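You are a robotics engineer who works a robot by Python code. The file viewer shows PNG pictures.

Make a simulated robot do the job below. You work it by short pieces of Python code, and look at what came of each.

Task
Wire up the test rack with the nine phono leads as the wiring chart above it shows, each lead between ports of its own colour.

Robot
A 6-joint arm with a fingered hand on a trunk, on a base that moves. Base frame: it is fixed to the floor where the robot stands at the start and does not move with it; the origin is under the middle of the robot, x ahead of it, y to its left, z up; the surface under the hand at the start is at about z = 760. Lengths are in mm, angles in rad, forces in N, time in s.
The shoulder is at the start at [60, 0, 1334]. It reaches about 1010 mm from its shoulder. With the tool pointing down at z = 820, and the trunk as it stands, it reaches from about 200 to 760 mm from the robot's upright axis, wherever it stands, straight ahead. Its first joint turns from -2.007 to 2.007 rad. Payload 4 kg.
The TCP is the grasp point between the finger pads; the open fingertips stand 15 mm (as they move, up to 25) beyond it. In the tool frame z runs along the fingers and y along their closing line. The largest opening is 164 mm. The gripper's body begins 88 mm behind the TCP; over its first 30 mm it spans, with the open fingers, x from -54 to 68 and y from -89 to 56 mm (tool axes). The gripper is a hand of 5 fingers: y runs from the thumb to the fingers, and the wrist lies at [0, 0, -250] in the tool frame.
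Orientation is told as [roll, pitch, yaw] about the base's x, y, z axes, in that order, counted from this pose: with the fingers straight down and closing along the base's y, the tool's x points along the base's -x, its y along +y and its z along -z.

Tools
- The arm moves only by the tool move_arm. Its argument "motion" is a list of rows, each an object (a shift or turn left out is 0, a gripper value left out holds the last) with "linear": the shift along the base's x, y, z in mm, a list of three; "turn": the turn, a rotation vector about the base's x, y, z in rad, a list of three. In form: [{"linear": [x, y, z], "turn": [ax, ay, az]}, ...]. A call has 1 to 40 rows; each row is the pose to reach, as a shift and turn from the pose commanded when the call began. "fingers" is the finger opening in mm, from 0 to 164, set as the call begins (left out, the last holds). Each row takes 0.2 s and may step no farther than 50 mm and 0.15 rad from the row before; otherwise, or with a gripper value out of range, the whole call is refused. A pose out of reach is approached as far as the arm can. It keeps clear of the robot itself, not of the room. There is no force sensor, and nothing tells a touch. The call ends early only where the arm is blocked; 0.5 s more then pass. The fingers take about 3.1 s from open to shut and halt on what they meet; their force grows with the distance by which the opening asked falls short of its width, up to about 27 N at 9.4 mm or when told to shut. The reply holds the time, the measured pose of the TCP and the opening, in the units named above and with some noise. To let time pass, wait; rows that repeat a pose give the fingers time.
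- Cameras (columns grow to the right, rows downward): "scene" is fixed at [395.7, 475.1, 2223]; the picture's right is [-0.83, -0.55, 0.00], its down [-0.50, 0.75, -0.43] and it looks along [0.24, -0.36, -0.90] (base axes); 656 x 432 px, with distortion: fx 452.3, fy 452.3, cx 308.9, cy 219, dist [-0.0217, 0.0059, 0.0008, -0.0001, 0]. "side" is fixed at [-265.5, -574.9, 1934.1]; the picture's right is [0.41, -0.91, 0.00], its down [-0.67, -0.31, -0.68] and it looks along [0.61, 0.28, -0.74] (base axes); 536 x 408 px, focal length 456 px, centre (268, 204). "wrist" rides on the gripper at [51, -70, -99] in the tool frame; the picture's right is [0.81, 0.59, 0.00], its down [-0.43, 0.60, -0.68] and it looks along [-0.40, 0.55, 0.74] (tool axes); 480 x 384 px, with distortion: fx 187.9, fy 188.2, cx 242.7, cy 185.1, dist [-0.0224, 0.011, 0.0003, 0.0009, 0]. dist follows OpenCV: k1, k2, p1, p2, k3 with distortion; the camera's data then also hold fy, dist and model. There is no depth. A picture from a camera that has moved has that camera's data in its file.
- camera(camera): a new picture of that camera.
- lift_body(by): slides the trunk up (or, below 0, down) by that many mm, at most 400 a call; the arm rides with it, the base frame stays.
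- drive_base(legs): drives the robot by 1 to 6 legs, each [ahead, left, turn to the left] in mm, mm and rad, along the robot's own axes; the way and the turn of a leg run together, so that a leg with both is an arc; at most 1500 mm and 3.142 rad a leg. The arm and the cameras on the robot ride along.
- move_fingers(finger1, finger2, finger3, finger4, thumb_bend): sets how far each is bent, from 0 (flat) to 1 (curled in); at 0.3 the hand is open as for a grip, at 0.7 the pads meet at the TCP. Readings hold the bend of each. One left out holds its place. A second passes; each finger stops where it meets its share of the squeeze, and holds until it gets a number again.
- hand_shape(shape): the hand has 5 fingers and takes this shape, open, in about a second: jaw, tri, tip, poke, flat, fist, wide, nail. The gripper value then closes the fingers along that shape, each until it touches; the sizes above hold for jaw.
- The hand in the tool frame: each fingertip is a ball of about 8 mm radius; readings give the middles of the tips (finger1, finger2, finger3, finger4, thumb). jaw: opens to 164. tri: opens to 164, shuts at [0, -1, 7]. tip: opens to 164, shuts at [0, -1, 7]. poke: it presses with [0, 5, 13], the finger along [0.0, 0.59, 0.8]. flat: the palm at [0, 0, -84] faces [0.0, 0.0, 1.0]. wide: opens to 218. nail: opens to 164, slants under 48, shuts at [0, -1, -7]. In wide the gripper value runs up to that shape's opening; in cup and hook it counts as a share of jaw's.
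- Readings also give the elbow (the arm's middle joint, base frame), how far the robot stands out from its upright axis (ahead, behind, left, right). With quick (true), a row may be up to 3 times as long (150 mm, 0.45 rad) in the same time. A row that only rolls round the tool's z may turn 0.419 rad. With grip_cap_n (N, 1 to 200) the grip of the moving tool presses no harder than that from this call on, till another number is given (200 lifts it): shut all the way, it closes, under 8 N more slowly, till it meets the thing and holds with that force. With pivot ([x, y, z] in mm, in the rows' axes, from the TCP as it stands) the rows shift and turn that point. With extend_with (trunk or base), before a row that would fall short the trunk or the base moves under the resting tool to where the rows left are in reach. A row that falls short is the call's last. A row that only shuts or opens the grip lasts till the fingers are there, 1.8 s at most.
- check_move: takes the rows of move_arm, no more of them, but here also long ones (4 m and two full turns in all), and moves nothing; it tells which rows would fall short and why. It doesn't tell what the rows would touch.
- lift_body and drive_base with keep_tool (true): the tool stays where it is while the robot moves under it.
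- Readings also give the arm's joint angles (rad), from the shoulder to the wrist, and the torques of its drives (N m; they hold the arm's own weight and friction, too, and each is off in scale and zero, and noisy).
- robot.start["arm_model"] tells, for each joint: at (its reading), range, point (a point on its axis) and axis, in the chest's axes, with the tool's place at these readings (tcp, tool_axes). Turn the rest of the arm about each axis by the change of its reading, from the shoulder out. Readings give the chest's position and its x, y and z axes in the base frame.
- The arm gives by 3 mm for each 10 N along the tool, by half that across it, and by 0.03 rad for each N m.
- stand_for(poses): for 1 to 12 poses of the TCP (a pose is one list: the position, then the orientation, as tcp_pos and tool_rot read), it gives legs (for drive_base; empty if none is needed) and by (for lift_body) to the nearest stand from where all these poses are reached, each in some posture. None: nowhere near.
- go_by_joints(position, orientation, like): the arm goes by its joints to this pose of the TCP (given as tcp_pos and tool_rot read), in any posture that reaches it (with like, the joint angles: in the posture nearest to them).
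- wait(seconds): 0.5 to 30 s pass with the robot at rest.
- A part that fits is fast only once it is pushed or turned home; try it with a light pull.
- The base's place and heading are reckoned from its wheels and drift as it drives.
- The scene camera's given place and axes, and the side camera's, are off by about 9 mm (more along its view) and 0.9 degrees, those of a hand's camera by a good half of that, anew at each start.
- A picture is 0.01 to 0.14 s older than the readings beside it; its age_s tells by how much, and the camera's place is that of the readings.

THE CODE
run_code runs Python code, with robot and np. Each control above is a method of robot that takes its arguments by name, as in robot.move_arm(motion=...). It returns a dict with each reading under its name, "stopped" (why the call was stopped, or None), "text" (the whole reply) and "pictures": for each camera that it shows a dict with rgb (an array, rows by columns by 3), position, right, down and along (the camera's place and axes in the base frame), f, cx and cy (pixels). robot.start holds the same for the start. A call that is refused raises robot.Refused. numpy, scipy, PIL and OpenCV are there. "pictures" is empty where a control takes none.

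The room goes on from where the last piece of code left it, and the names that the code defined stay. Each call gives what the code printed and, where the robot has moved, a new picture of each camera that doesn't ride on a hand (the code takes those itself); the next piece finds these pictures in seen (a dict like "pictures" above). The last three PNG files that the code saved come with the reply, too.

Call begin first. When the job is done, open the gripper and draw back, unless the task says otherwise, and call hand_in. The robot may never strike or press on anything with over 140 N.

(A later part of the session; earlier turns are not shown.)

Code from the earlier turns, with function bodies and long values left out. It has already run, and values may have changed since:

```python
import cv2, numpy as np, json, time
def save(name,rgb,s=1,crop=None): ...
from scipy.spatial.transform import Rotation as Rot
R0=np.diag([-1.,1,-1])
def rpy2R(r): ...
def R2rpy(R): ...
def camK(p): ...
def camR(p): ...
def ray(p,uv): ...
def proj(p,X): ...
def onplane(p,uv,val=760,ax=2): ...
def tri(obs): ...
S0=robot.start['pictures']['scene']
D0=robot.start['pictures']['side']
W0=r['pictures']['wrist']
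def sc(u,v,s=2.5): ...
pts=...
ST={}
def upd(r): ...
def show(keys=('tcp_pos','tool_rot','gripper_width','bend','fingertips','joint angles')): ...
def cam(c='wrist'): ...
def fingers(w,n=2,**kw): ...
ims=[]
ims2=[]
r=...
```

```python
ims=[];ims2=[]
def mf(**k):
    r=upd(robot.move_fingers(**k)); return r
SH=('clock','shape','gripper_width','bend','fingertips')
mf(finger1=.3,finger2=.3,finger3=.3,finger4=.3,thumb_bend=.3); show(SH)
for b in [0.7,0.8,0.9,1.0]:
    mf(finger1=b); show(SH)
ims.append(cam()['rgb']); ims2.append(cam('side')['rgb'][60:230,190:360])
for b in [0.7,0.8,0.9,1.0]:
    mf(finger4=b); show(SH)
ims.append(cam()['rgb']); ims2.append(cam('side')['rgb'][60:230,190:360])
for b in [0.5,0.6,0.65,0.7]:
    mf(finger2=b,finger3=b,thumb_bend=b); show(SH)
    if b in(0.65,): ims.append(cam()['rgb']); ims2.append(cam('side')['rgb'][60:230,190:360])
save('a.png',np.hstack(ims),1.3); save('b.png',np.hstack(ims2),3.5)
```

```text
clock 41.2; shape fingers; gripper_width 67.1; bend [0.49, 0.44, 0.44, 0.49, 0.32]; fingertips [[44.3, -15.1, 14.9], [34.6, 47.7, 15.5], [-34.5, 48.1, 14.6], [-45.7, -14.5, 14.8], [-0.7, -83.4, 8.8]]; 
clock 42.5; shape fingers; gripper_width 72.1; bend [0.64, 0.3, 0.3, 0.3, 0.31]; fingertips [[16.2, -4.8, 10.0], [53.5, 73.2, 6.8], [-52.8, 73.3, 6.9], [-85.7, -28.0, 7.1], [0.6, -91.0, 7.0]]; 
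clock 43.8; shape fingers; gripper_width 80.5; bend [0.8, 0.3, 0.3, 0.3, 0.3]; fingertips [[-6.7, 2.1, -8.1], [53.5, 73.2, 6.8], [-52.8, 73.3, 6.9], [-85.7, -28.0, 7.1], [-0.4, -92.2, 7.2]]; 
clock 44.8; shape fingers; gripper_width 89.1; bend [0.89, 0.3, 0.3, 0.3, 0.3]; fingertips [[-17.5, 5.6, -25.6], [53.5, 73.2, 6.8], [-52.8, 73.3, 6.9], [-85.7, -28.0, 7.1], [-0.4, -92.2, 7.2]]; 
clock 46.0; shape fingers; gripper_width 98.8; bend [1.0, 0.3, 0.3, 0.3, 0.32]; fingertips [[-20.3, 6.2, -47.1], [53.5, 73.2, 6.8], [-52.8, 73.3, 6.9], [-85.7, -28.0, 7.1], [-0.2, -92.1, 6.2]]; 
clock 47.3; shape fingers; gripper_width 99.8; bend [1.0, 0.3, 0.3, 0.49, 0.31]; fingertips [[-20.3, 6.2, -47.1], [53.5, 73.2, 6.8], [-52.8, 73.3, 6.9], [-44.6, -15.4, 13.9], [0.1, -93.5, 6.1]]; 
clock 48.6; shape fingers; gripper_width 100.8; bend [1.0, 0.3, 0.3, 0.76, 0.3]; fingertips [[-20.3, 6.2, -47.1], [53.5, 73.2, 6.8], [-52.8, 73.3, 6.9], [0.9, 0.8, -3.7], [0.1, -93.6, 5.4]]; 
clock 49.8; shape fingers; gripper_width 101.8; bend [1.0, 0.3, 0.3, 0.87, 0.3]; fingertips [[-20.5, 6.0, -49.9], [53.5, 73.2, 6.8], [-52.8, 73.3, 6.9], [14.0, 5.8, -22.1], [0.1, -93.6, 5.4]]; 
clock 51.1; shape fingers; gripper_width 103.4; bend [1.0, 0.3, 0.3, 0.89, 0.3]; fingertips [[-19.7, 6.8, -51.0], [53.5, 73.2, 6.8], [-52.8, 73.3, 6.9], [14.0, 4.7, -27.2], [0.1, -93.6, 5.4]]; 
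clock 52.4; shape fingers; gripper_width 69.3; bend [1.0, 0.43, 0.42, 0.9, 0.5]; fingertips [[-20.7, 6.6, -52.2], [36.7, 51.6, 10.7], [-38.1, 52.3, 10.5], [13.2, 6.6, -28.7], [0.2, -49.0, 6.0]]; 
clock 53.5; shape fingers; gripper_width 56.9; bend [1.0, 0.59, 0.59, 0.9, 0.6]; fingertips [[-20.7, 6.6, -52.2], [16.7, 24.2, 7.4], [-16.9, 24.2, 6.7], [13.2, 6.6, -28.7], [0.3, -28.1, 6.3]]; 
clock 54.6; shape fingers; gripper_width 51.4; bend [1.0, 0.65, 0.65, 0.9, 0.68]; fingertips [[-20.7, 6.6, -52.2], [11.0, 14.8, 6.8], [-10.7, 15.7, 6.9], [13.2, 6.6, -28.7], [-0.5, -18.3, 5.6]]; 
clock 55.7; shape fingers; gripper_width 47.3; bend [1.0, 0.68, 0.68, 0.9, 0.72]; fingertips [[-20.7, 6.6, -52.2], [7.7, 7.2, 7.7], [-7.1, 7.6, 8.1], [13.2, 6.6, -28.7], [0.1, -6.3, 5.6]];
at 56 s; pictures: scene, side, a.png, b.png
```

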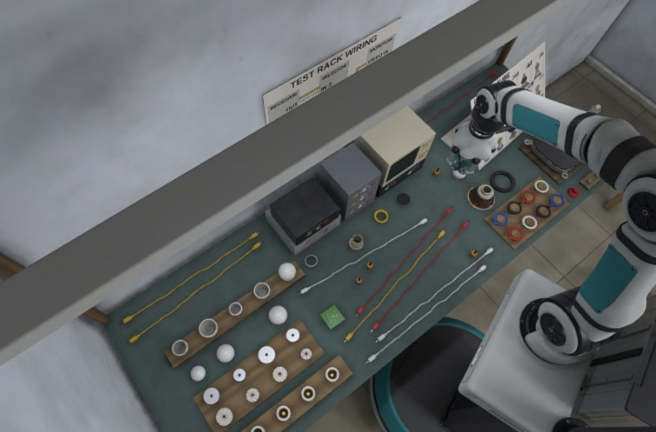

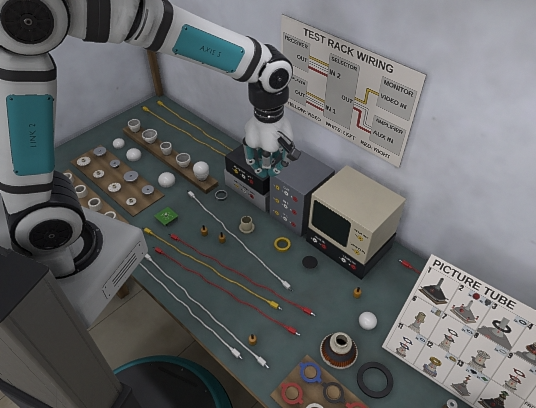

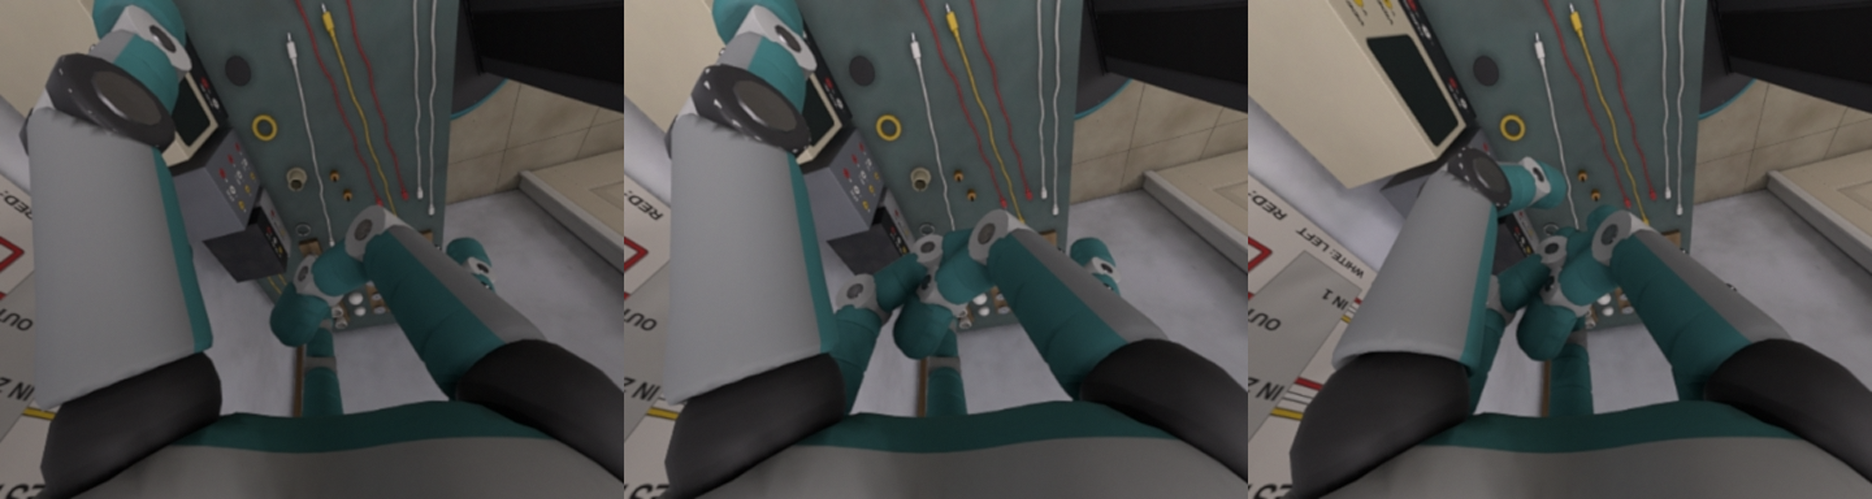

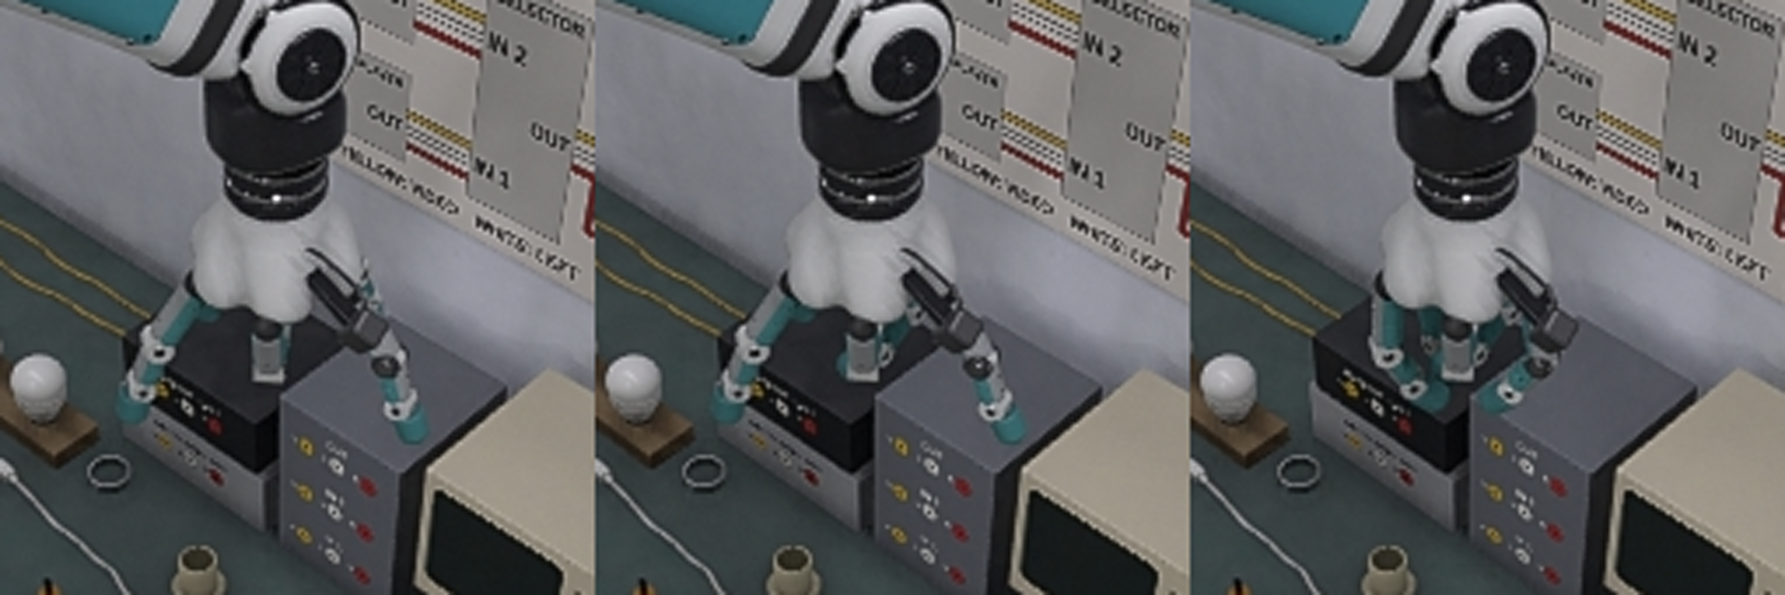

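```python
TH=np.radians(-18.5)
def setB(th):
    global B,TH
    TH=th; B=Rot.from_euler('z',th).as_matrix()   # bench -> base
setB(TH)
def b2w(p): return np.asarray(p,float)@B.T
def w2b(p): return np.asarray(p,float)@B
def meas(): return np.array(ST['tcp_pos']),rpy2R(ST['tool_rot'])
CMD={}
def sync(n=6):
    P=[];Q=[]
    for i in range(n):
        upd(robot.camera(camera='wrist')); P.append(ST['tcp_pos']);Q.append(Rot.from_matrix(rpy2R(ST['tool_rot'])).as_quat())
    CMD['p']=np.mean(P,0);CMD['R']=Rot.from_quat(Q).mean().as_matrix()
def rv(R): return Rot.from_matrix(R).as_rotvec()
def RV(v): return Rot.from_rotvec(v).as_matrix()
def path(wps,step=30,astep=0.1,p0=None,R0_=None):
    p=CMD['p'] if p0 is None else p0; R=CMD['R'] if R0_ is None else R0_; out=[]
    for q,Q in wps:
        q=p if q is None else np.array(q,float); Q=R if Q is None else Q
        d=rv(Q@R.T); n=max(1,int(np.ceil(max(np.linalg.norm(q-p)/step,np.linalg.norm(d)/astep))))
        for i in range(1,n+1): out.append((p+(q-p)*i/n,RV(d*i/n)@R))
        p,R=q,Q
    return out
def rows(ps): return [{'linear':[float(x) for x in p-CMD['p']],'turn':[float(x) for x in rv(R@CMD['R'].T)]} for p,R in ps]
def run(ps,**kw):
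    while ps:
        c=ps[:40]; ps=ps[40:]
        r=upd(robot.move_arm(motion=rows(c),**kw)); ST['text']=r['text']
        CMD['p'],CMD['R']=c[-1]
        p,R=meas(); e=np.linalg.norm(p-CMD['p']); ea=np.linalg.norm(rv(R@CMD['R'].T))
        if r['stopped'] or e>8 or ea>0.06:
            print('!! off',e,ea,r['text']); sync(); return False
    return True
def go(p=None,R=None,step=30,astep=0.1,**kw): return run(path([(p,R)],step,astep),**kw)
def chk(wps):
    ps=path(wps,200,0.5)
    return robot.check_move(motion=rows(ps))['text']
CAMP=np.array([51.,-70,-99]); CAMR=rpy2R(W0['st']['tool_rot'] if 'st' in W0 else robot.start['tool_rot']).T@camR(W0)
print(CAMR, rpy2R(robot.start['tool_rot']).T@(W0['position']-robot.start['tcp_pos']))
AM=robot.start['arm_model']
upd(robot.hand_shape(shape='fist')); upd(robot.wait(seconds=2)); show()
sync(); print(CMD)
def toolR(az,tilt,spin):
    # az: heading (bench frame) toward which the fingers lean; tilt from straight down; spin: tool azimuth (deg) that faces forward/up
    a=np.radians(az)+TH;t=np.radians(tilt);s=np.radians(spin)
    h=np.array([np.cos(a),np.sin(a),0]);Z=np.array([0,0,1.])
    z=np.sin(t)*h-np.cos(t)*Z; f=np.cos(t)*h+np.sin(t)*Z; g=np.cross(z,f)
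    x=np.cos(s)*f-np.sin(s)*g; y=np.sin(s)*f+np.cos(s)*g
    return np.c_[x,y,z]
print(toolR(18.5,0,180))
for sp in [180,150,126]:
    print(sp,chk([(b2w([480,-100,1150]),toolR(0,45,sp))]))
```

```text
[[ 0.81  -0.431 -0.398]
 [ 0.587  0.597  0.547]
 [ 0.001 -0.676  0.736]] [ 51.898 -69.198 -98.379]
tcp_pos [418.4, -269.6, 1232.8]; tool_rot [-0.001, 0.003, 0.0]; gripper_width 0.0; bend [0.95, 0.82, 0.82, 1.0, 0.75]; fingertips [[-30.9, 25.0, -34.2], [-12.4, -4.7, -14.3], [-7.9, -28.0, -12.6], [35.7, 1.5, -49.2], [-0.3, 3.5, -6.3]]; joint angles [0.646, 0.15, 0.0, 2.016, -0.003, 0.977, -2.215]; 
{'p': array([ 418.4, -269.6, 1232.8]), 'R': array([[-1.   , -0.   , -0.003],
       [-0.   ,  1.   , -0.001],
       [ 0.003, -0.001, -1.   ]])}
[[-1.  0.  0.]
 [ 0.  1.  0.]
 [-0.  0. -1.]]
180 would fall short: row 2 (row 2: joint 6 at its end (1 is at the shoulder); short by 27.0 mm and 0.262 rad; no clear posture reaches the last pose from here; it does with the base 0.0 mm ahead and 100.0 to the left; it does with the tool turned by [0.087, 0.244, 0.0] rad about the base axes; with extend_with the robot looks for a place from which the rows are in reach)
fingertips at the last pose, as now bent (base frame): [[429.0, -224.0, 1195.0], [420.0, -252.0, 1168.0], [410.0, -273.0, 1164.0], [366.0, -228.0, 1160.0], [420.0, -244.0, 1153.0]]
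150 would fall short: row 3 (row 3: joint 6 at its end (1 is at the shoulder); short by 19.0 mm and 0.244 rad; no clear posture reaches the last pose from here; it does with the base 0.0 mm ahead and 100.0 to the left; it does with the tool turned by [0.035, 0.262, -0.052] rad about the base axes; with extend_with the robot looks for a place from which the rows are in reach)
fingertips at the last pose, as now bent (base frame): [[428.0, -243.0, 1201.0], [415.0, -256.0, 1165.0], [400.0, -270.0, 1153.0], [375.0, -213.0, 1163.0], [421.0, -244.0, 1155.0]]
126 would fall short: row 3 (row 3: joint 3, 6 at its end (1 is at the shoulder); short by 11.0 mm and 0.175 rad; no clear posture reaches the last pose from here; it does with the base 0.0 mm ahead and 100.0 to the left; it does with the tool turned by [-0.035, 0.227, -0.105] rad about the base axes; with extend_with the robot looks for a place from which the rows are in reach)
fingertips at the last pose, as now bent (base frame): [[422.0, -259.0, 1200.0], [411.0, -257.0, 1161.0], [395.0, -263.0, 1146.0], [385.0, -205.0, 1171.0], [421.0, -245.0, 1155.0]]
at 59 s; pictures: scene, side
```

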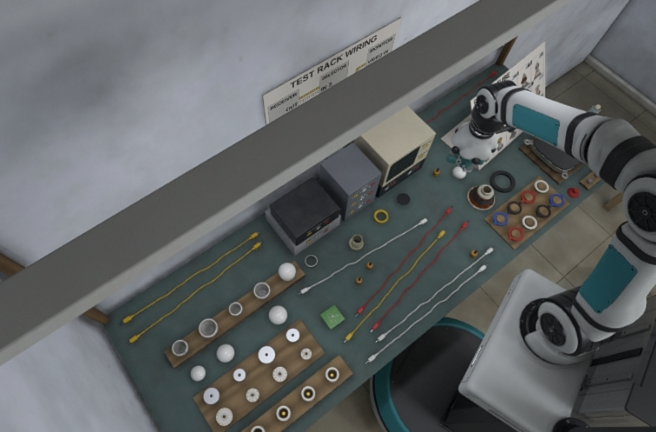

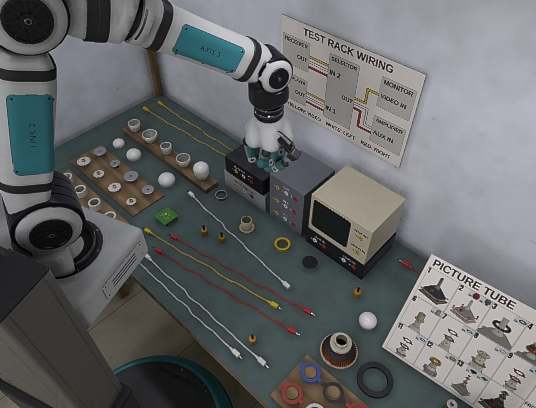

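```python
AT=np.array(AM['at']);PT=np.array(AM['point']);AX=np.array(AM['axis']);RG=np.array(AM['range'])
AX=np.array([a/np.linalg.norm(a) if np.linalg.norm(a)>0 else a for a in AX])
T0p=np.array(AM['tcp']);T0R=np.array(AM['tool_axes']).T
u_,s_,v_=np.linalg.svd(T0R);T0R=u_@v_
def chest(): return np.array(ST['chest position']),np.array(ST['chest axes']).T
def rodr(a,t):
    K=np.array([[0,-a[2],a[1]],[a[2],0,-a[0]],[-a[1],a[0],0]]);return np.eye(3)+np.sin(t)*K+(1-np.cos(t))*K@K
def fk(q,ch=None,full=False):
    cp,cR=chest() if ch is None else ch
    R=cR.copy();t=cp.copy();pts=[];axs=[]
    for i in range(7):
        pts.append(R@PT[i]+t);axs.append(R@AX[i])
        if i==2: continue
        Q=rodr(AX[i],q[i]-AT[i]); t=t+R@(PT[i]-Q@PT[i]); R=R@Q
    if full: return R@T0p+t,R@T0R,np.array(pts),np.array(axs)
    return R@T0p+t,R@T0R
IDX=[0,1,3,4,5,6]
def ik(p,R,q0,ch=None,it=60):
    q=np.array(q0,float)
    for k in range(it):
        pp,RR,pts,axs=fk(q,ch,True)
        e=np.r_[(p-pp)/300,rv(R@RR.T)]
        if np.linalg.norm(e)<1e-5: break
        J=np.array([np.r_[np.cross(axs[i],pp-pts[i])/300,axs[i]] for i in IDX]).T
        d=J.T@np.linalg.solve(J@J.T+1e-5*np.eye(6),e); m=np.abs(d).max()
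        if m>0.4: d*=0.4/m
        q[IDX]+=d
    return q,np.linalg.norm(e)
def wrap(a): return (a+np.pi)%(2*np.pi)-np.pi
def margin(q): return min(min(q[i]-RG[i,0],RG[i,1]-q[i]) for i in IDX)
def iks(p,R,ch=None):
    cp,cR=chest() if ch is None else ch
    w=cR.T@(p-R[:,2]*250-cp)-PT[1]; q0=-np.arctan2(w[1],w[0])
    for seed in ([q0,0.6,0,1.6,0,0.8,0],[q0,0.6,0,1.6,1.5,0.8,0],[q0,0.6,0,1.6,-1.5,0.8,2]):
        q,e=ik(p,R,seed,ch)
        if e<1e-3 and wrap(q[3])>0: break
    else: return []
    q=wrap(q); q2=q.copy(); q2[4]=wrap(q[4]+np.pi);q2[5]=-q[5];q2[6]=wrap(q[6]+np.pi); q2,e=ik(p,R,q2,ch)
    return sorted([q,wrap(q2)],key=lambda a:abs(a[4]))
def qnow(): return np.array(ST['joint angles'])
print(fk(qnow()),meas())
def mkch(x=0,y=0,h=0,z=1333): 
    return np.array([x,y,z],float),Rot.from_euler('z',h).as_matrix()
for z in [1430,1333,1200,1100,1000]:
    ch=mkch(z=z); print('trunk',z)
    for name,p,az in [('L low',[655,160,785],0),('sel mid',[655,0,870],0),('amp',[655,-270,785],0),('w3b',[260,-201,767],-90),('w3a',[268,295,767],90),('w1b',[511,-161,767],-90),('w1a',[564,330,767],90)]:
        s=iks(b2w(p),toolR(az,45,180),ch)
        print('  ',name,[(np.round(q[IDX],2).tolist(),round(margin(q),2)) for q in s[:1]])
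```

```text
(array([ 418.064, -269.077, 1232.109]), array([[-1.   ,  0.   , -0.003],
       [ 0.   ,  1.   , -0.001],
       [ 0.003, -0.001, -1.   ]])) (array([ 418.4, -269.6, 1232.8]), array([[-1.   , -0.   , -0.003],
       [-0.   ,  1.   , -0.001],
       [ 0.003, -0.001, -1.   ]]))
trunk 1430
   L low [([0.0, 1.67, 1.32, 0.38, -0.65, -1.65], np.float64(0.77))]
   sel mid [([0.37, 1.41, 1.66, -0.05, -0.71, -1.57], np.float64(0.7))]
   amp [([0.92, 1.75, 1.06, -0.9, -0.53, -1.19], np.float64(0.88))]
   w3b [([0.53, 1.75, 1.81, 1.02, -0.95, -1.05], np.float64(0.47))]
   w3a [([-0.12, 1.73, 1.77, -0.88, -0.98, -1.97], np.float64(0.43))]
   w1b [([0.33, 1.74, 1.22, -1.39, 0.8, 1.31], np.float64(0.61))]
   w1a [([0.06, 1.84, 0.9, 1.41, 0.77, 2.16], np.float64(0.65))]
trunk 1333
   L low [([0.0, 1.39, 1.62, 0.37, -0.66, -1.64], np.float64(0.75))]
   sel mid [([0.37, 1.15, 1.88, -0.05, -0.67, -1.56], np.float64(0.68))]
   amp [([0.92, 1.45, 1.39, -0.85, -0.56, -1.25], np.float64(0.86))]
   w3b [([0.53, 1.49, 2.11, 1.0, -0.97, -1.01], np.float64(0.45))]
   w3a [([-0.12, 1.47, 2.07, -0.86, -1.01, -2.0], np.float64(0.41))]
   w1b [([0.33, 1.45, 1.54, -1.43, 0.8, 1.36], np.float64(0.62))]
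   w1a [([0.06, 1.52, 1.28, 1.48, 0.76, 2.06], np.float64(0.66))]
trunk 1200
   L low [([0.0, 1.03, 1.9, 0.42, -0.59, -1.69], np.float64(0.66))]
   sel mid [([0.37, 0.78, 2.09, -0.06, -0.51, -1.55], np.float64(0.48))]
   amp [([0.92, 1.1, 1.68, -0.93, -0.52, -1.16], np.float64(0.89))]
   w3b [([0.53, 1.08, 2.46, 1.04, -0.93, -1.08], np.float64(0.11))]
   w3a [([-0.12, 1.06, 2.41, -0.9, -0.96, -1.93], np.float64(0.16))]
   w1b [([0.33, 1.09, 1.84, -1.37, 0.81, 1.27], np.float64(0.61))]
   w1a [([0.06, 1.16, 1.6, 1.43, 0.76, 2.12], np.float64(0.65))]
trunk 1100
   L low [([0.0, 0.76, 2.03, 0.52, -0.47, -1.81], np.float64(0.53))]
   sel mid [([0.37, 0.51, 2.17, -0.1, -0.32, -1.51], np.float64(0.4))]
   amp [([0.92, 0.85, 1.81, -1.12, -0.46, -0.95], np.float64(0.75))]
   w3b [([0.53, 0.69, 2.66, 1.17, -0.85, -1.29], np.float64(-0.09))]
   w3a [([-0.12, 0.68, 2.6, -1.02, -0.85, -1.74], np.float64(-0.03))]
   w1b [([0.33, 0.82, 1.98, -1.26, 0.84, 1.11], np.float64(0.58))]
   w1a [([0.06, 0.92, 1.74, 1.33, 0.78, 2.26], np.float64(0.63))]
trunk 1000
   L low [([0.0, 0.51, 2.1, 0.8, -0.32, -2.12], np.float64(0.47))]
   sel mid [([0.37, 0.27, 2.17, -0.36, -0.09, -1.24], np.float64(0.4))]
   amp [([0.92, 0.63, 1.87, -1.46, -0.41, -0.58], np.float64(0.69))]
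   w3b [([0.53, 0.21, 2.79, 1.51, -0.77, -1.78], np.float64(-0.22))]
   w3a [([-0.12, 0.24, 2.72, -1.32, -0.72, -1.32], np.float64(-0.15))]
   w1b [([0.33, 0.57, 2.06, -1.12, 0.9, 0.9], np.float64(0.51))]
   w1a [([0.06, 0.69, 1.82, 1.19, 0.83, 2.46], np.float64(0.54))]
at 59 s; pictures: none, as the robot has not moved
```

```python
def simq(ps,q0=None,ch=None):
    q=qnow() if q0 is None else q0; Q=[]
    for p,R in ps:
        q,e=ik(p,R,q,ch); Q.append(np.r_[q,e])
    return np.array(Q)
def rep(ps,q0=None,ch=None):
    Q=simq(ps,q0,ch); q0=qnow() if q0 is None else q0
    d=np.abs(np.diff(np.vstack([q0,Q[:,:7]]),axis=0)).max()
    m=min(margin(q) for q in Q)
    print('rows',len(Q),'margin %.2f maxstep %.2f err %.4f minpitch %.2f'%(m,d,Q[:,7].max(),np.abs(Q[:,5]).min()),'end',np.round(Q[-1,:7],2))
    return m>0.03 and d<0.35 and Q[:,7].max()<1e-3
def sgo(wps,step=30,astep=0.1,**kw):
    ps=path(wps,step,astep)
    Q=simq(ps); d=np.abs(np.diff(np.vstack([qnow(),Q[:,:7]]),axis=0)).max(); m=min(margin(q) for q in Q)
    if not(m>0.03 and d<0.4 and Q[:,7].max()<1e-3):
        rep(ps); raise RuntimeError('path not ok')
    if not run(ps,**kw): raise RuntimeError('move failed')
PICS=[]
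def snap(tag='',n=1):
    ps=[cam() for i in range(n)]
    p=dict(ps[-1]); p['rgb']=np.mean([a['rgb'].astype(float) for a in ps],0).round().astype(np.uint8)
    p['tp']=np.mean([a['st']['tcp_pos'] for a in ps],0); p['tR']=Rot.from_matrix([rpy2R(a['st']['tool_rot']) for a in ps]).mean().as_matrix()
    p['cmd']=(CMD['p'].copy(),CMD['R'].copy()); p['tag']=tag; PICS.append(p); return p
upd(robot.hand_shape(shape='jaw')); upd(robot.wait(seconds=2)); show()
sgo([(b2w([500,-50,1150]),toolR(0,0,126))]); show()
a=snap('s0',3)
sgo([(b2w([500,-50,1000]),toolR(0,0,126))]); show()
b=snap('s1',3)
save('a.png',a['rgb'],3);save('b.png',b['rgb'],3)
```

```text
tcp_pos [418.4, -269.6, 1232.7]; tool_rot [-0.001, 0.003, 0.0]; gripper_width 163.0; bend [0.3, 0.3, 0.3, 0.3, 0.31]; fingertips [[85.5, -27.2, 7.0], [53.6, 72.7, 6.8], [-52.5, 73.6, 6.8], [-85.0, -27.5, 5.0], [0.4, -89.6, 5.4]]; joint angles [0.646, 0.15, 0.0, 2.016, -0.003, 0.977, -2.215]; 
tcp_pos [459.0, -206.7, 1148.9]; tool_rot [-0.003, 0.001, -1.263]; gripper_width 163.0; bend [0.3, 0.3, 0.3, 0.3, 0.31]; fingertips [[85.5, -27.2, 7.0], [53.6, 72.7, 6.8], [-52.5, 73.6, 6.8], [-85.0, -27.5, 5.0], [0.4, -89.6, 5.4]]; joint angles [0.48, 0.288, 0.0, 2.079, 0.0, 0.777, -0.789]; 
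tcp_pos [455.8, -207.1, 999.5]; tool_rot [-0.002, 0.004, -1.26]; gripper_width 163.0; bend [0.3, 0.3, 0.3, 0.3, 0.31]; fingertips [[85.5, -27.2, 7.0], [53.6, 72.7, 6.8], [-52.5, 73.6, 6.8], [-85.0, -27.5, 5.0], [0.4, -89.6, 5.4]]; joint angles [0.482, 0.621, 0.0, 2.072, 0.002, 0.449, -0.794];
at 67 s; pictures: scene, side, a.png, b.png
```

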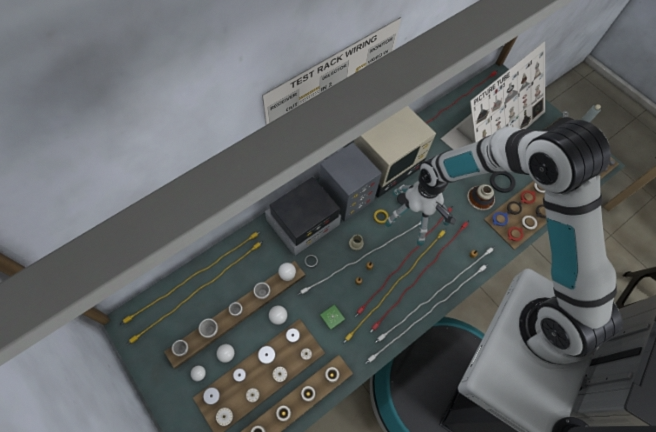

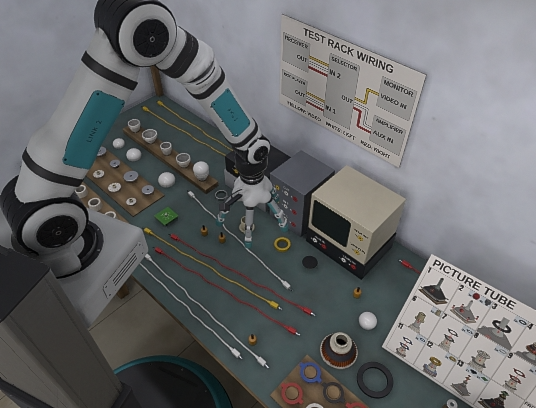

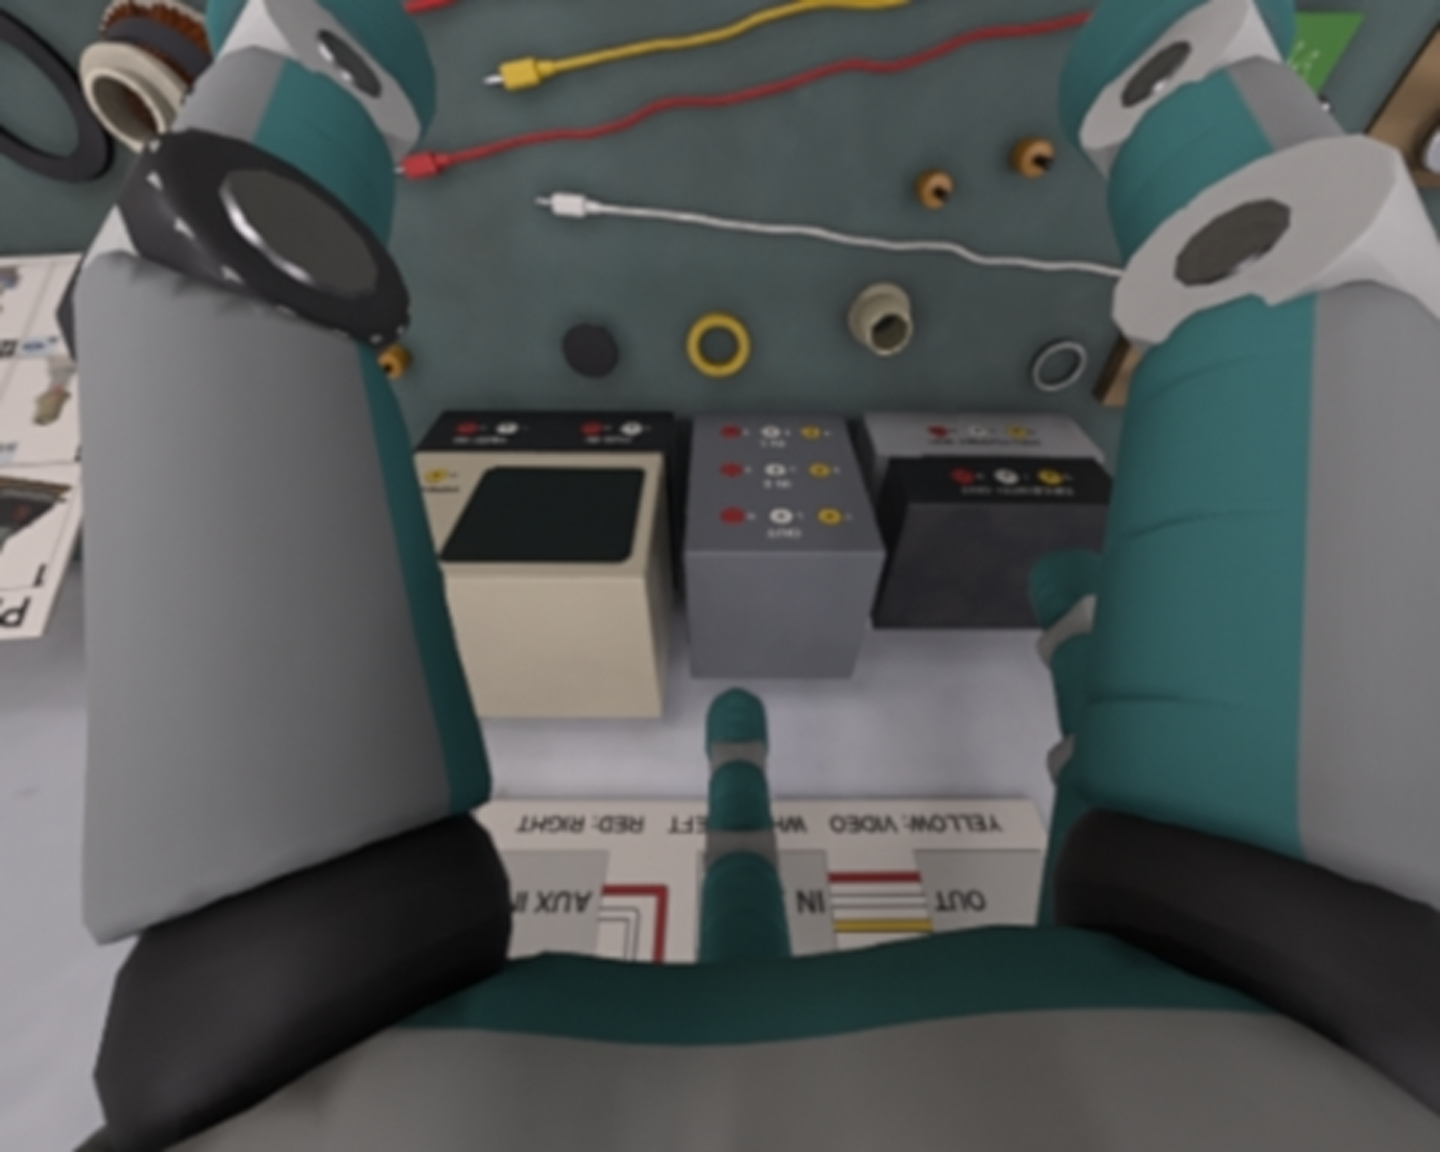

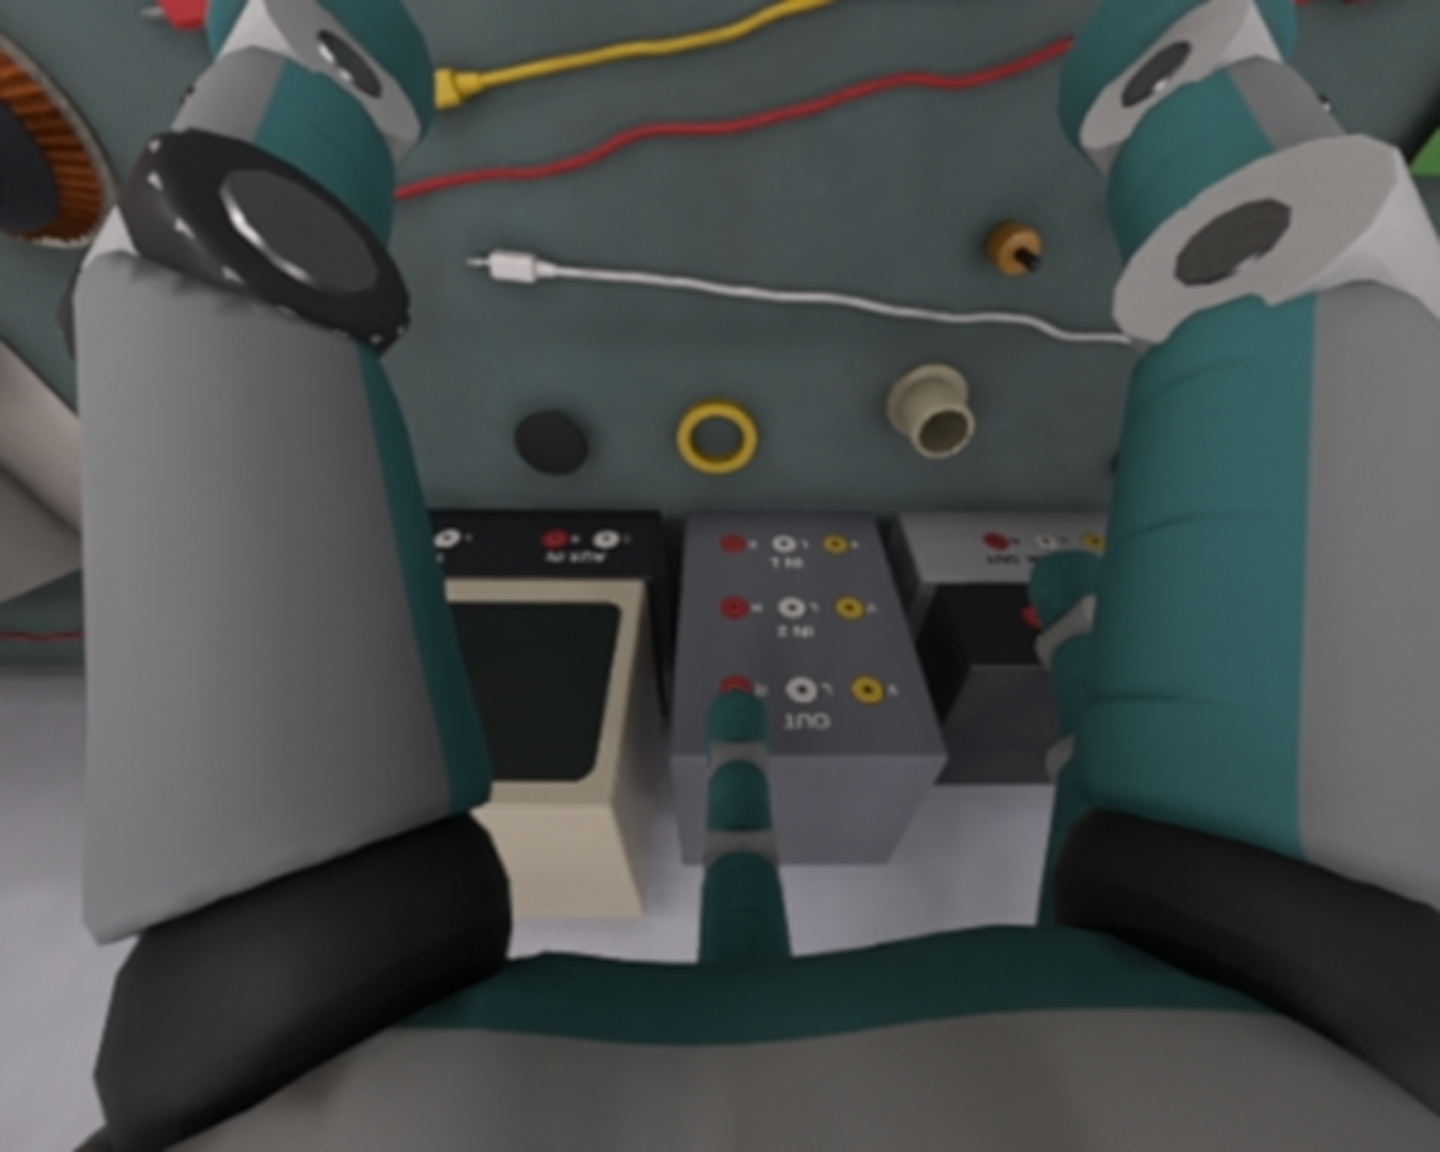

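```python
def flip(a): return a[::-1,::-1].copy()
out=[]
for uvz in ([540,-240,900],[540,-160,860],[500,-150,810],[540,-50,870],[540,50,880],[540,150,880]):
    sgo([(b2w(uvz),toolR(0,0,126))]); upd(robot.wait(seconds=0.5))
    p=snap('c',4); out.append(p); print(w2b(p['tp']),w2b(fk(qnow())[0]),rv(p['tR']@CMD['R'].T))
save('a.png',np.hstack([flip(p['rgb'][0:330,100:400]) for p in out[:2]]),3)
save('b.png',np.hstack([flip(p['rgb'][0:330,100:400]) for p in out[2:4]]),3)
save('c.png',np.hstack([flip(p['rgb'][0:330,100:400]) for p in out[4:]]),3)
```

```text
[ 540.898 -241.553  899.5  ] [ 540.945 -240.377  900.773] [-0.     0.001 -0.005]
[ 540.68  -161.168  859.3  ] [ 538.815 -161.969  860.342] [-0.     0.001 -0.005]
[ 499.844 -151.633  808.9  ] [ 497.519 -151.466  809.911] [-0.     0.001 -0.005]
[538.435 -50.46  870.4  ] [537.16  -51.727 871.34 ] [-0.002  0.    -0.005]
[539.303  48.742 879.5  ] [540.697  48.912 880.401] [-0.001 -0.    -0.004]
[541.15  149.115 880.5  ] [540.498 148.94  880.462] [-0.001 -0.    -0.004]
at 79 s; pictures: scene, side, a.png, b.png, c.png
```

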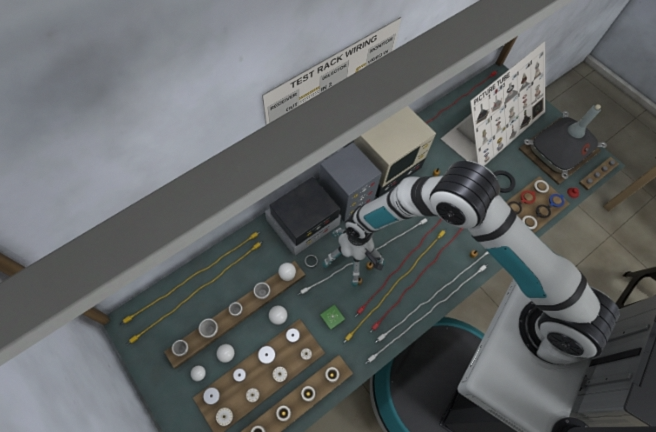

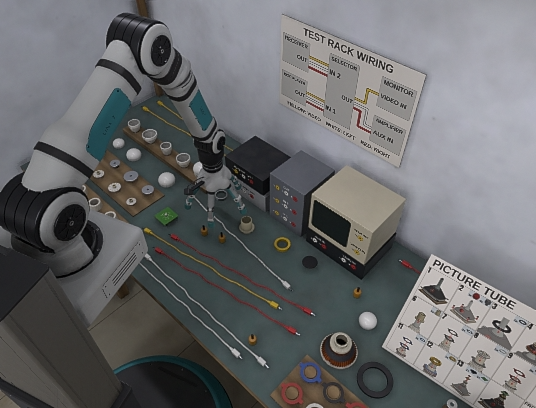

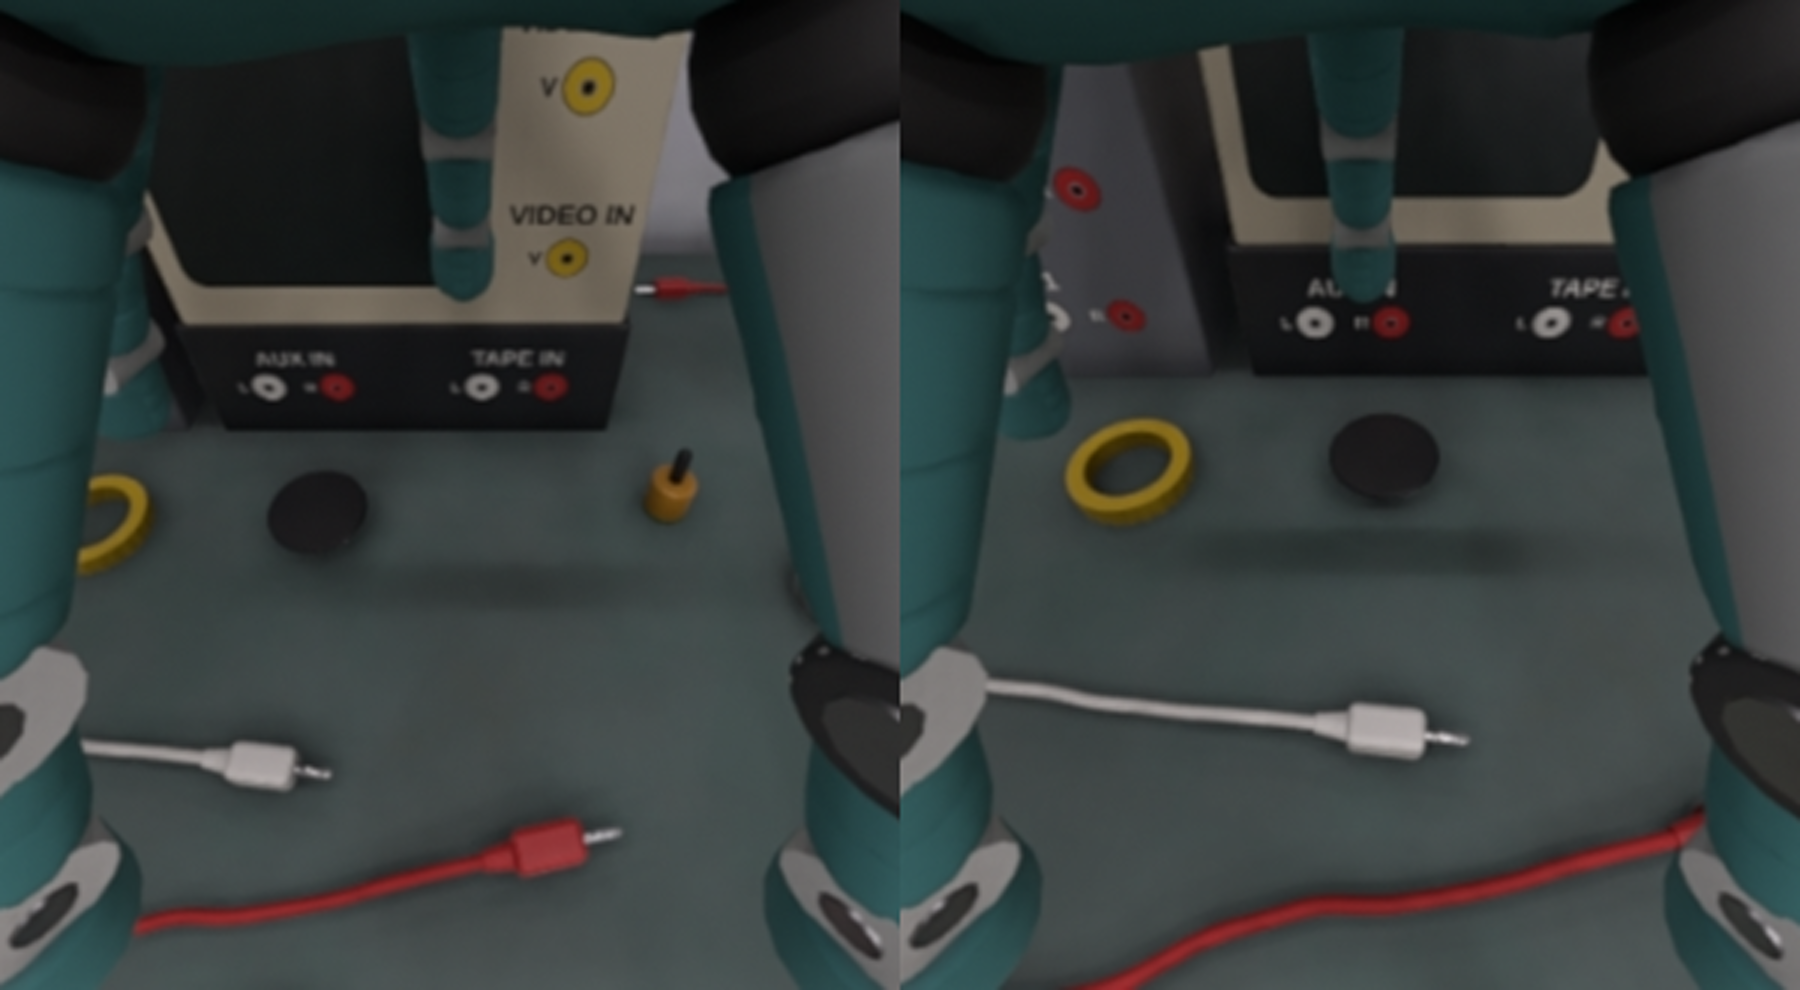

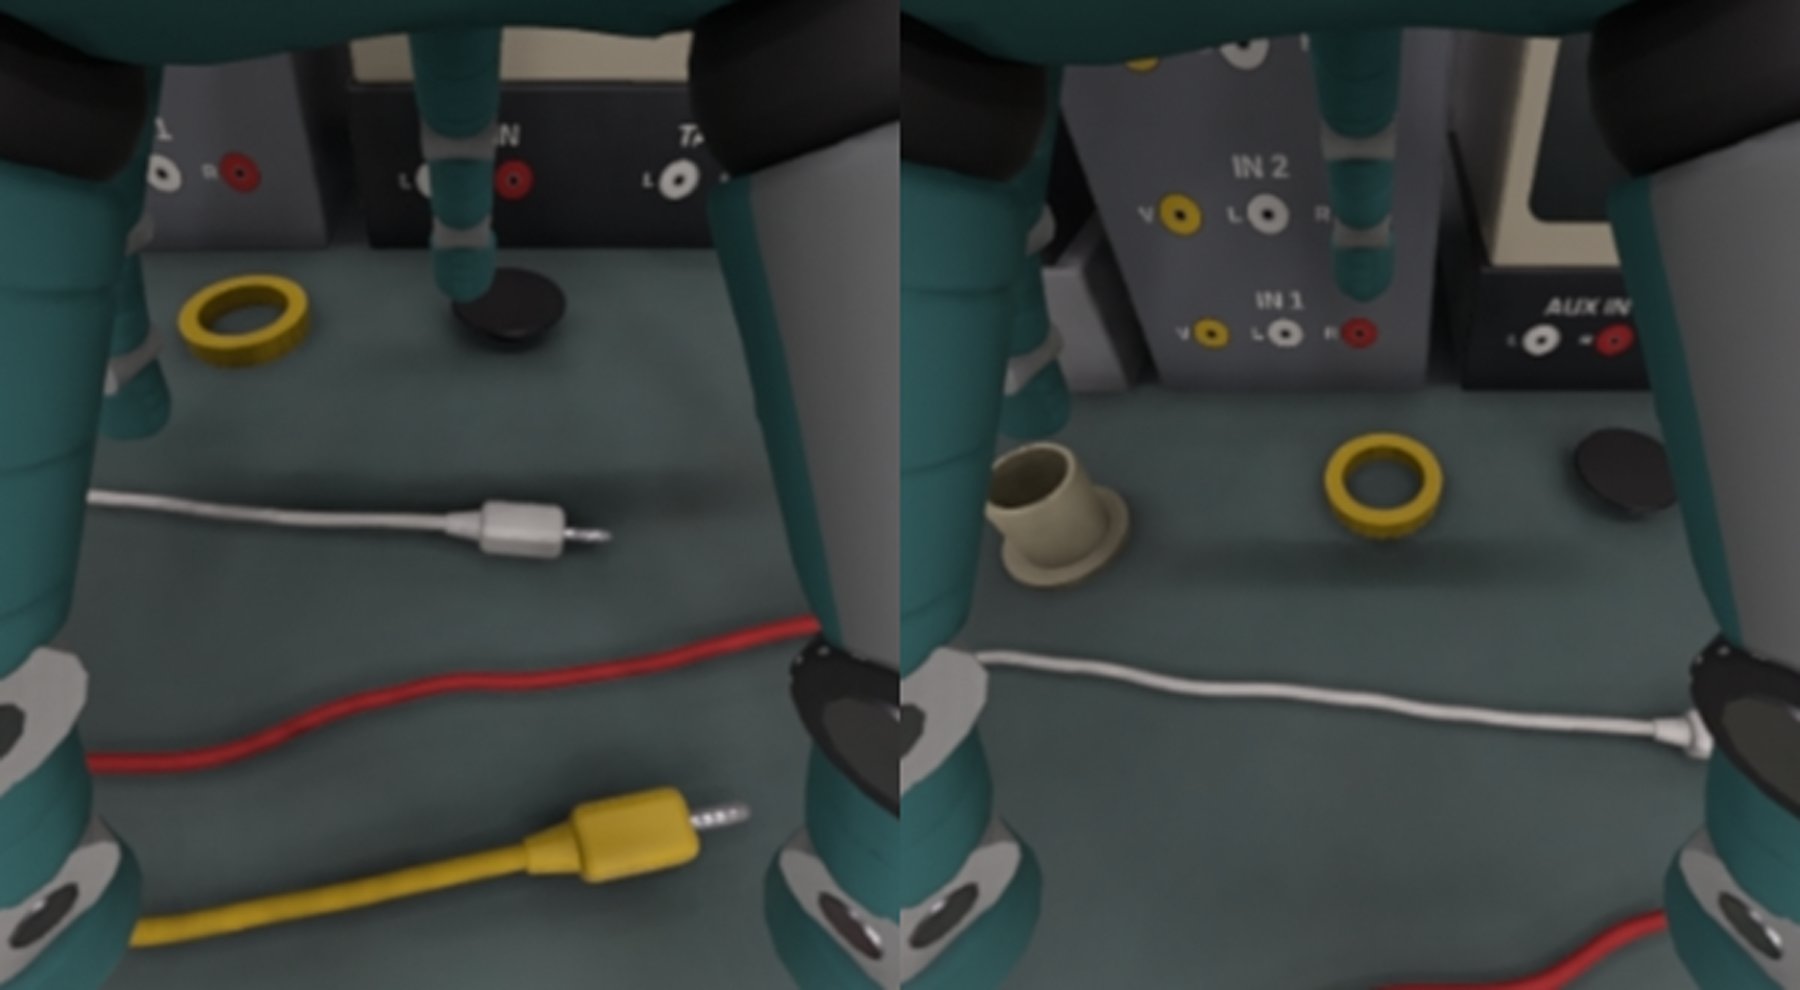

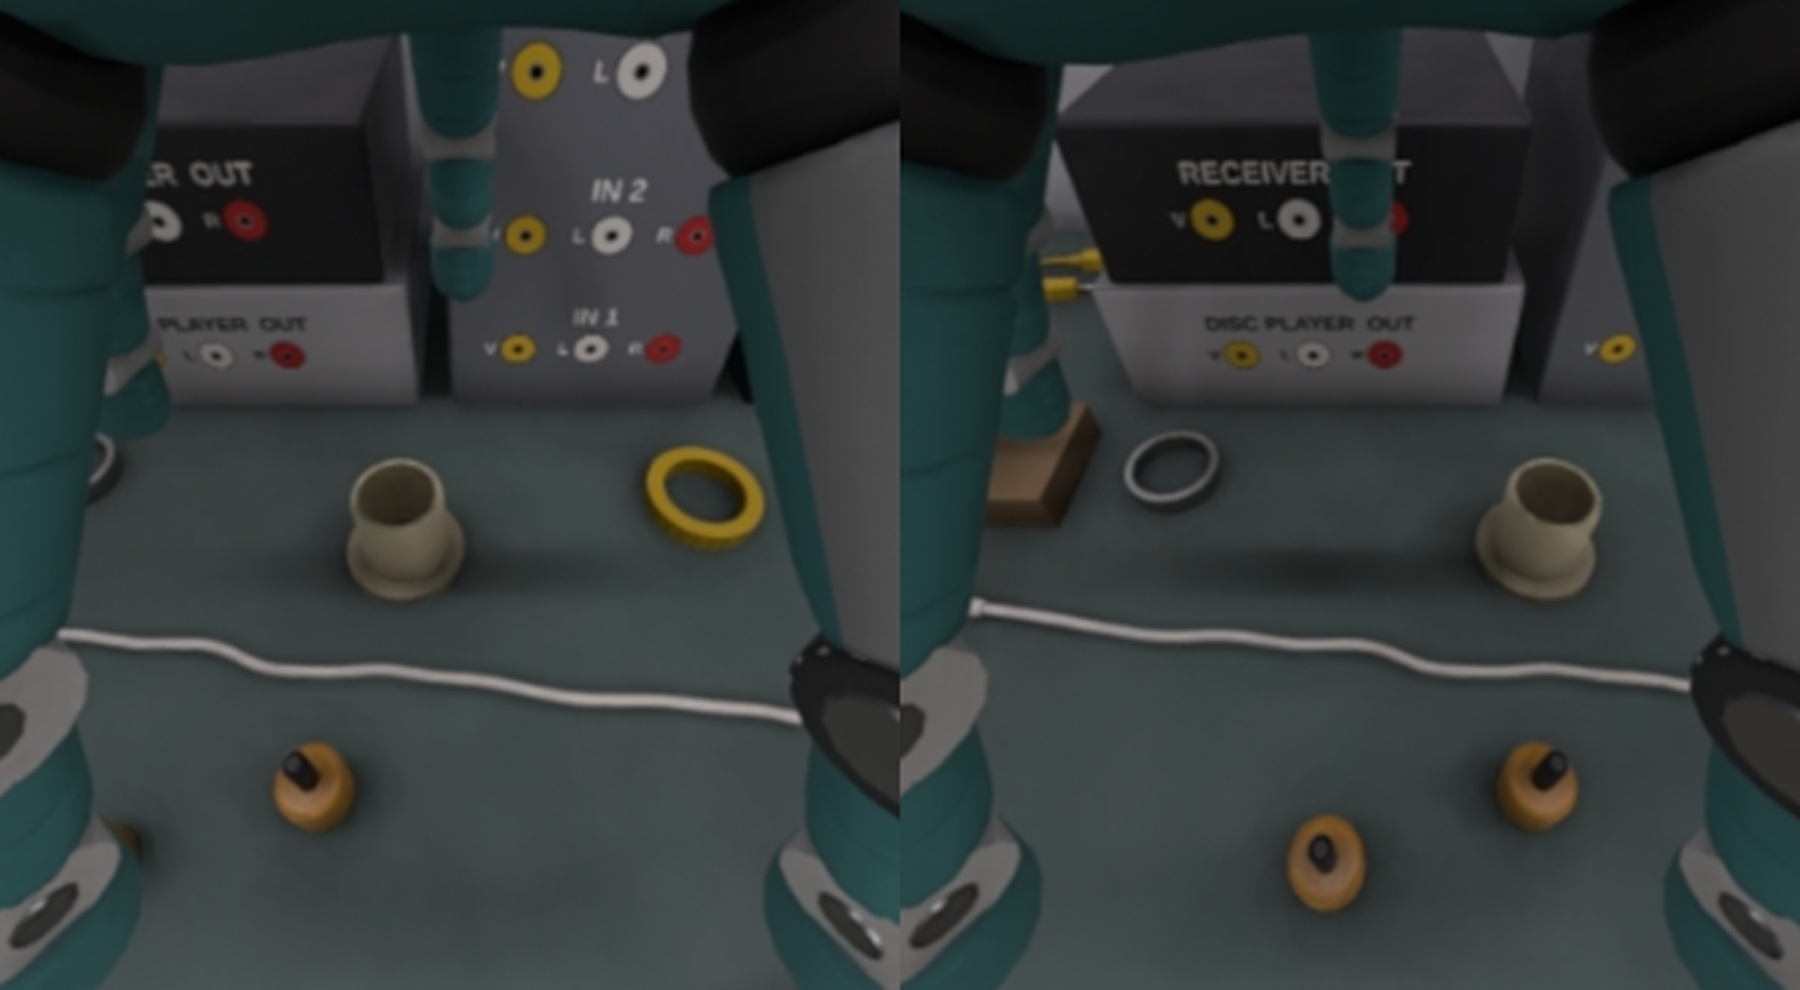

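```python
sgo([(b2w([480,0,1000]),toolR(0,0,126))])
def mfs(n=3,**k):
    last=None
    for i in range(n):
        mf(**k); b=np.array(ST['bend'])
        if last is not None and np.abs(b-last).max()<0.011: break
        last=b
mfs(finger1=.5,finger2=.5,finger3=.5,thumb_bend=.5,finger4=.7); show(SH)
mfs(finger4=1.0); show(SH)
mfs(finger1=1.0); show(SH)
mfs(finger2=0.85); show(SH)
a=snap('f',3)
mfs(finger3=.65,thumb_bend=.65); show(SH)
b=snap('f',3)
save('a.png',a['rgb'],3);save('b.png',b['rgb'],3)
```

```text
clock 84.3; shape fingers; gripper_width 42.5; bend [0.5, 0.5, 0.5, 0.7, 0.5]; fingertips [[46.7, -15.3, 6.5], [28.9, 39.9, 6.9], [-29.3, 40.3, 8.0], [-6.9, -2.0, 5.3], [0.2, -48.8, 5.7]]; 
clock 87.8; shape fingers; gripper_width 42.5; bend [0.5, 0.5, 0.5, 1.0, 0.5]; fingertips [[46.7, -15.3, 6.5], [28.9, 39.9, 6.9], [-29.3, 40.3, 8.0], [20.6, 6.5, -45.9], [0.2, -48.8, 5.7]]; 
clock 91.3; shape fingers; gripper_width 50.9; bend [0.9, 0.5, 0.5, 1.0, 0.5]; fingertips [[-15.2, 4.9, -28.9], [28.9, 39.9, 6.9], [-29.3, 40.3, 8.0], [21.1, 6.8, -52.9], [0.0, -47.7, 7.0]]; 
clock 94.6; shape fingers; gripper_width 50.1; bend [0.9, 0.8, 0.5, 1.0, 0.5]; fingertips [[-16.2, 4.6, -29.2], [-4.4, -4.0, -10.5], [-29.3, 40.3, 8.0], [21.1, 6.8, -52.9], [0.0, -47.7, 7.0]]; 
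clock 97.7; shape fingers; gripper_width 27.1; bend [0.9, 0.8, 0.65, 1.0, 0.66]; fingertips [[-16.2, 4.6, -29.2], [-4.4, -4.0, -10.5], [-10.5, 14.8, 6.4], [21.1, 6.8, -52.9], [-0.2, -16.2, 5.9]];
at 98 s; pictures: scene, side, a.png, b.png
```

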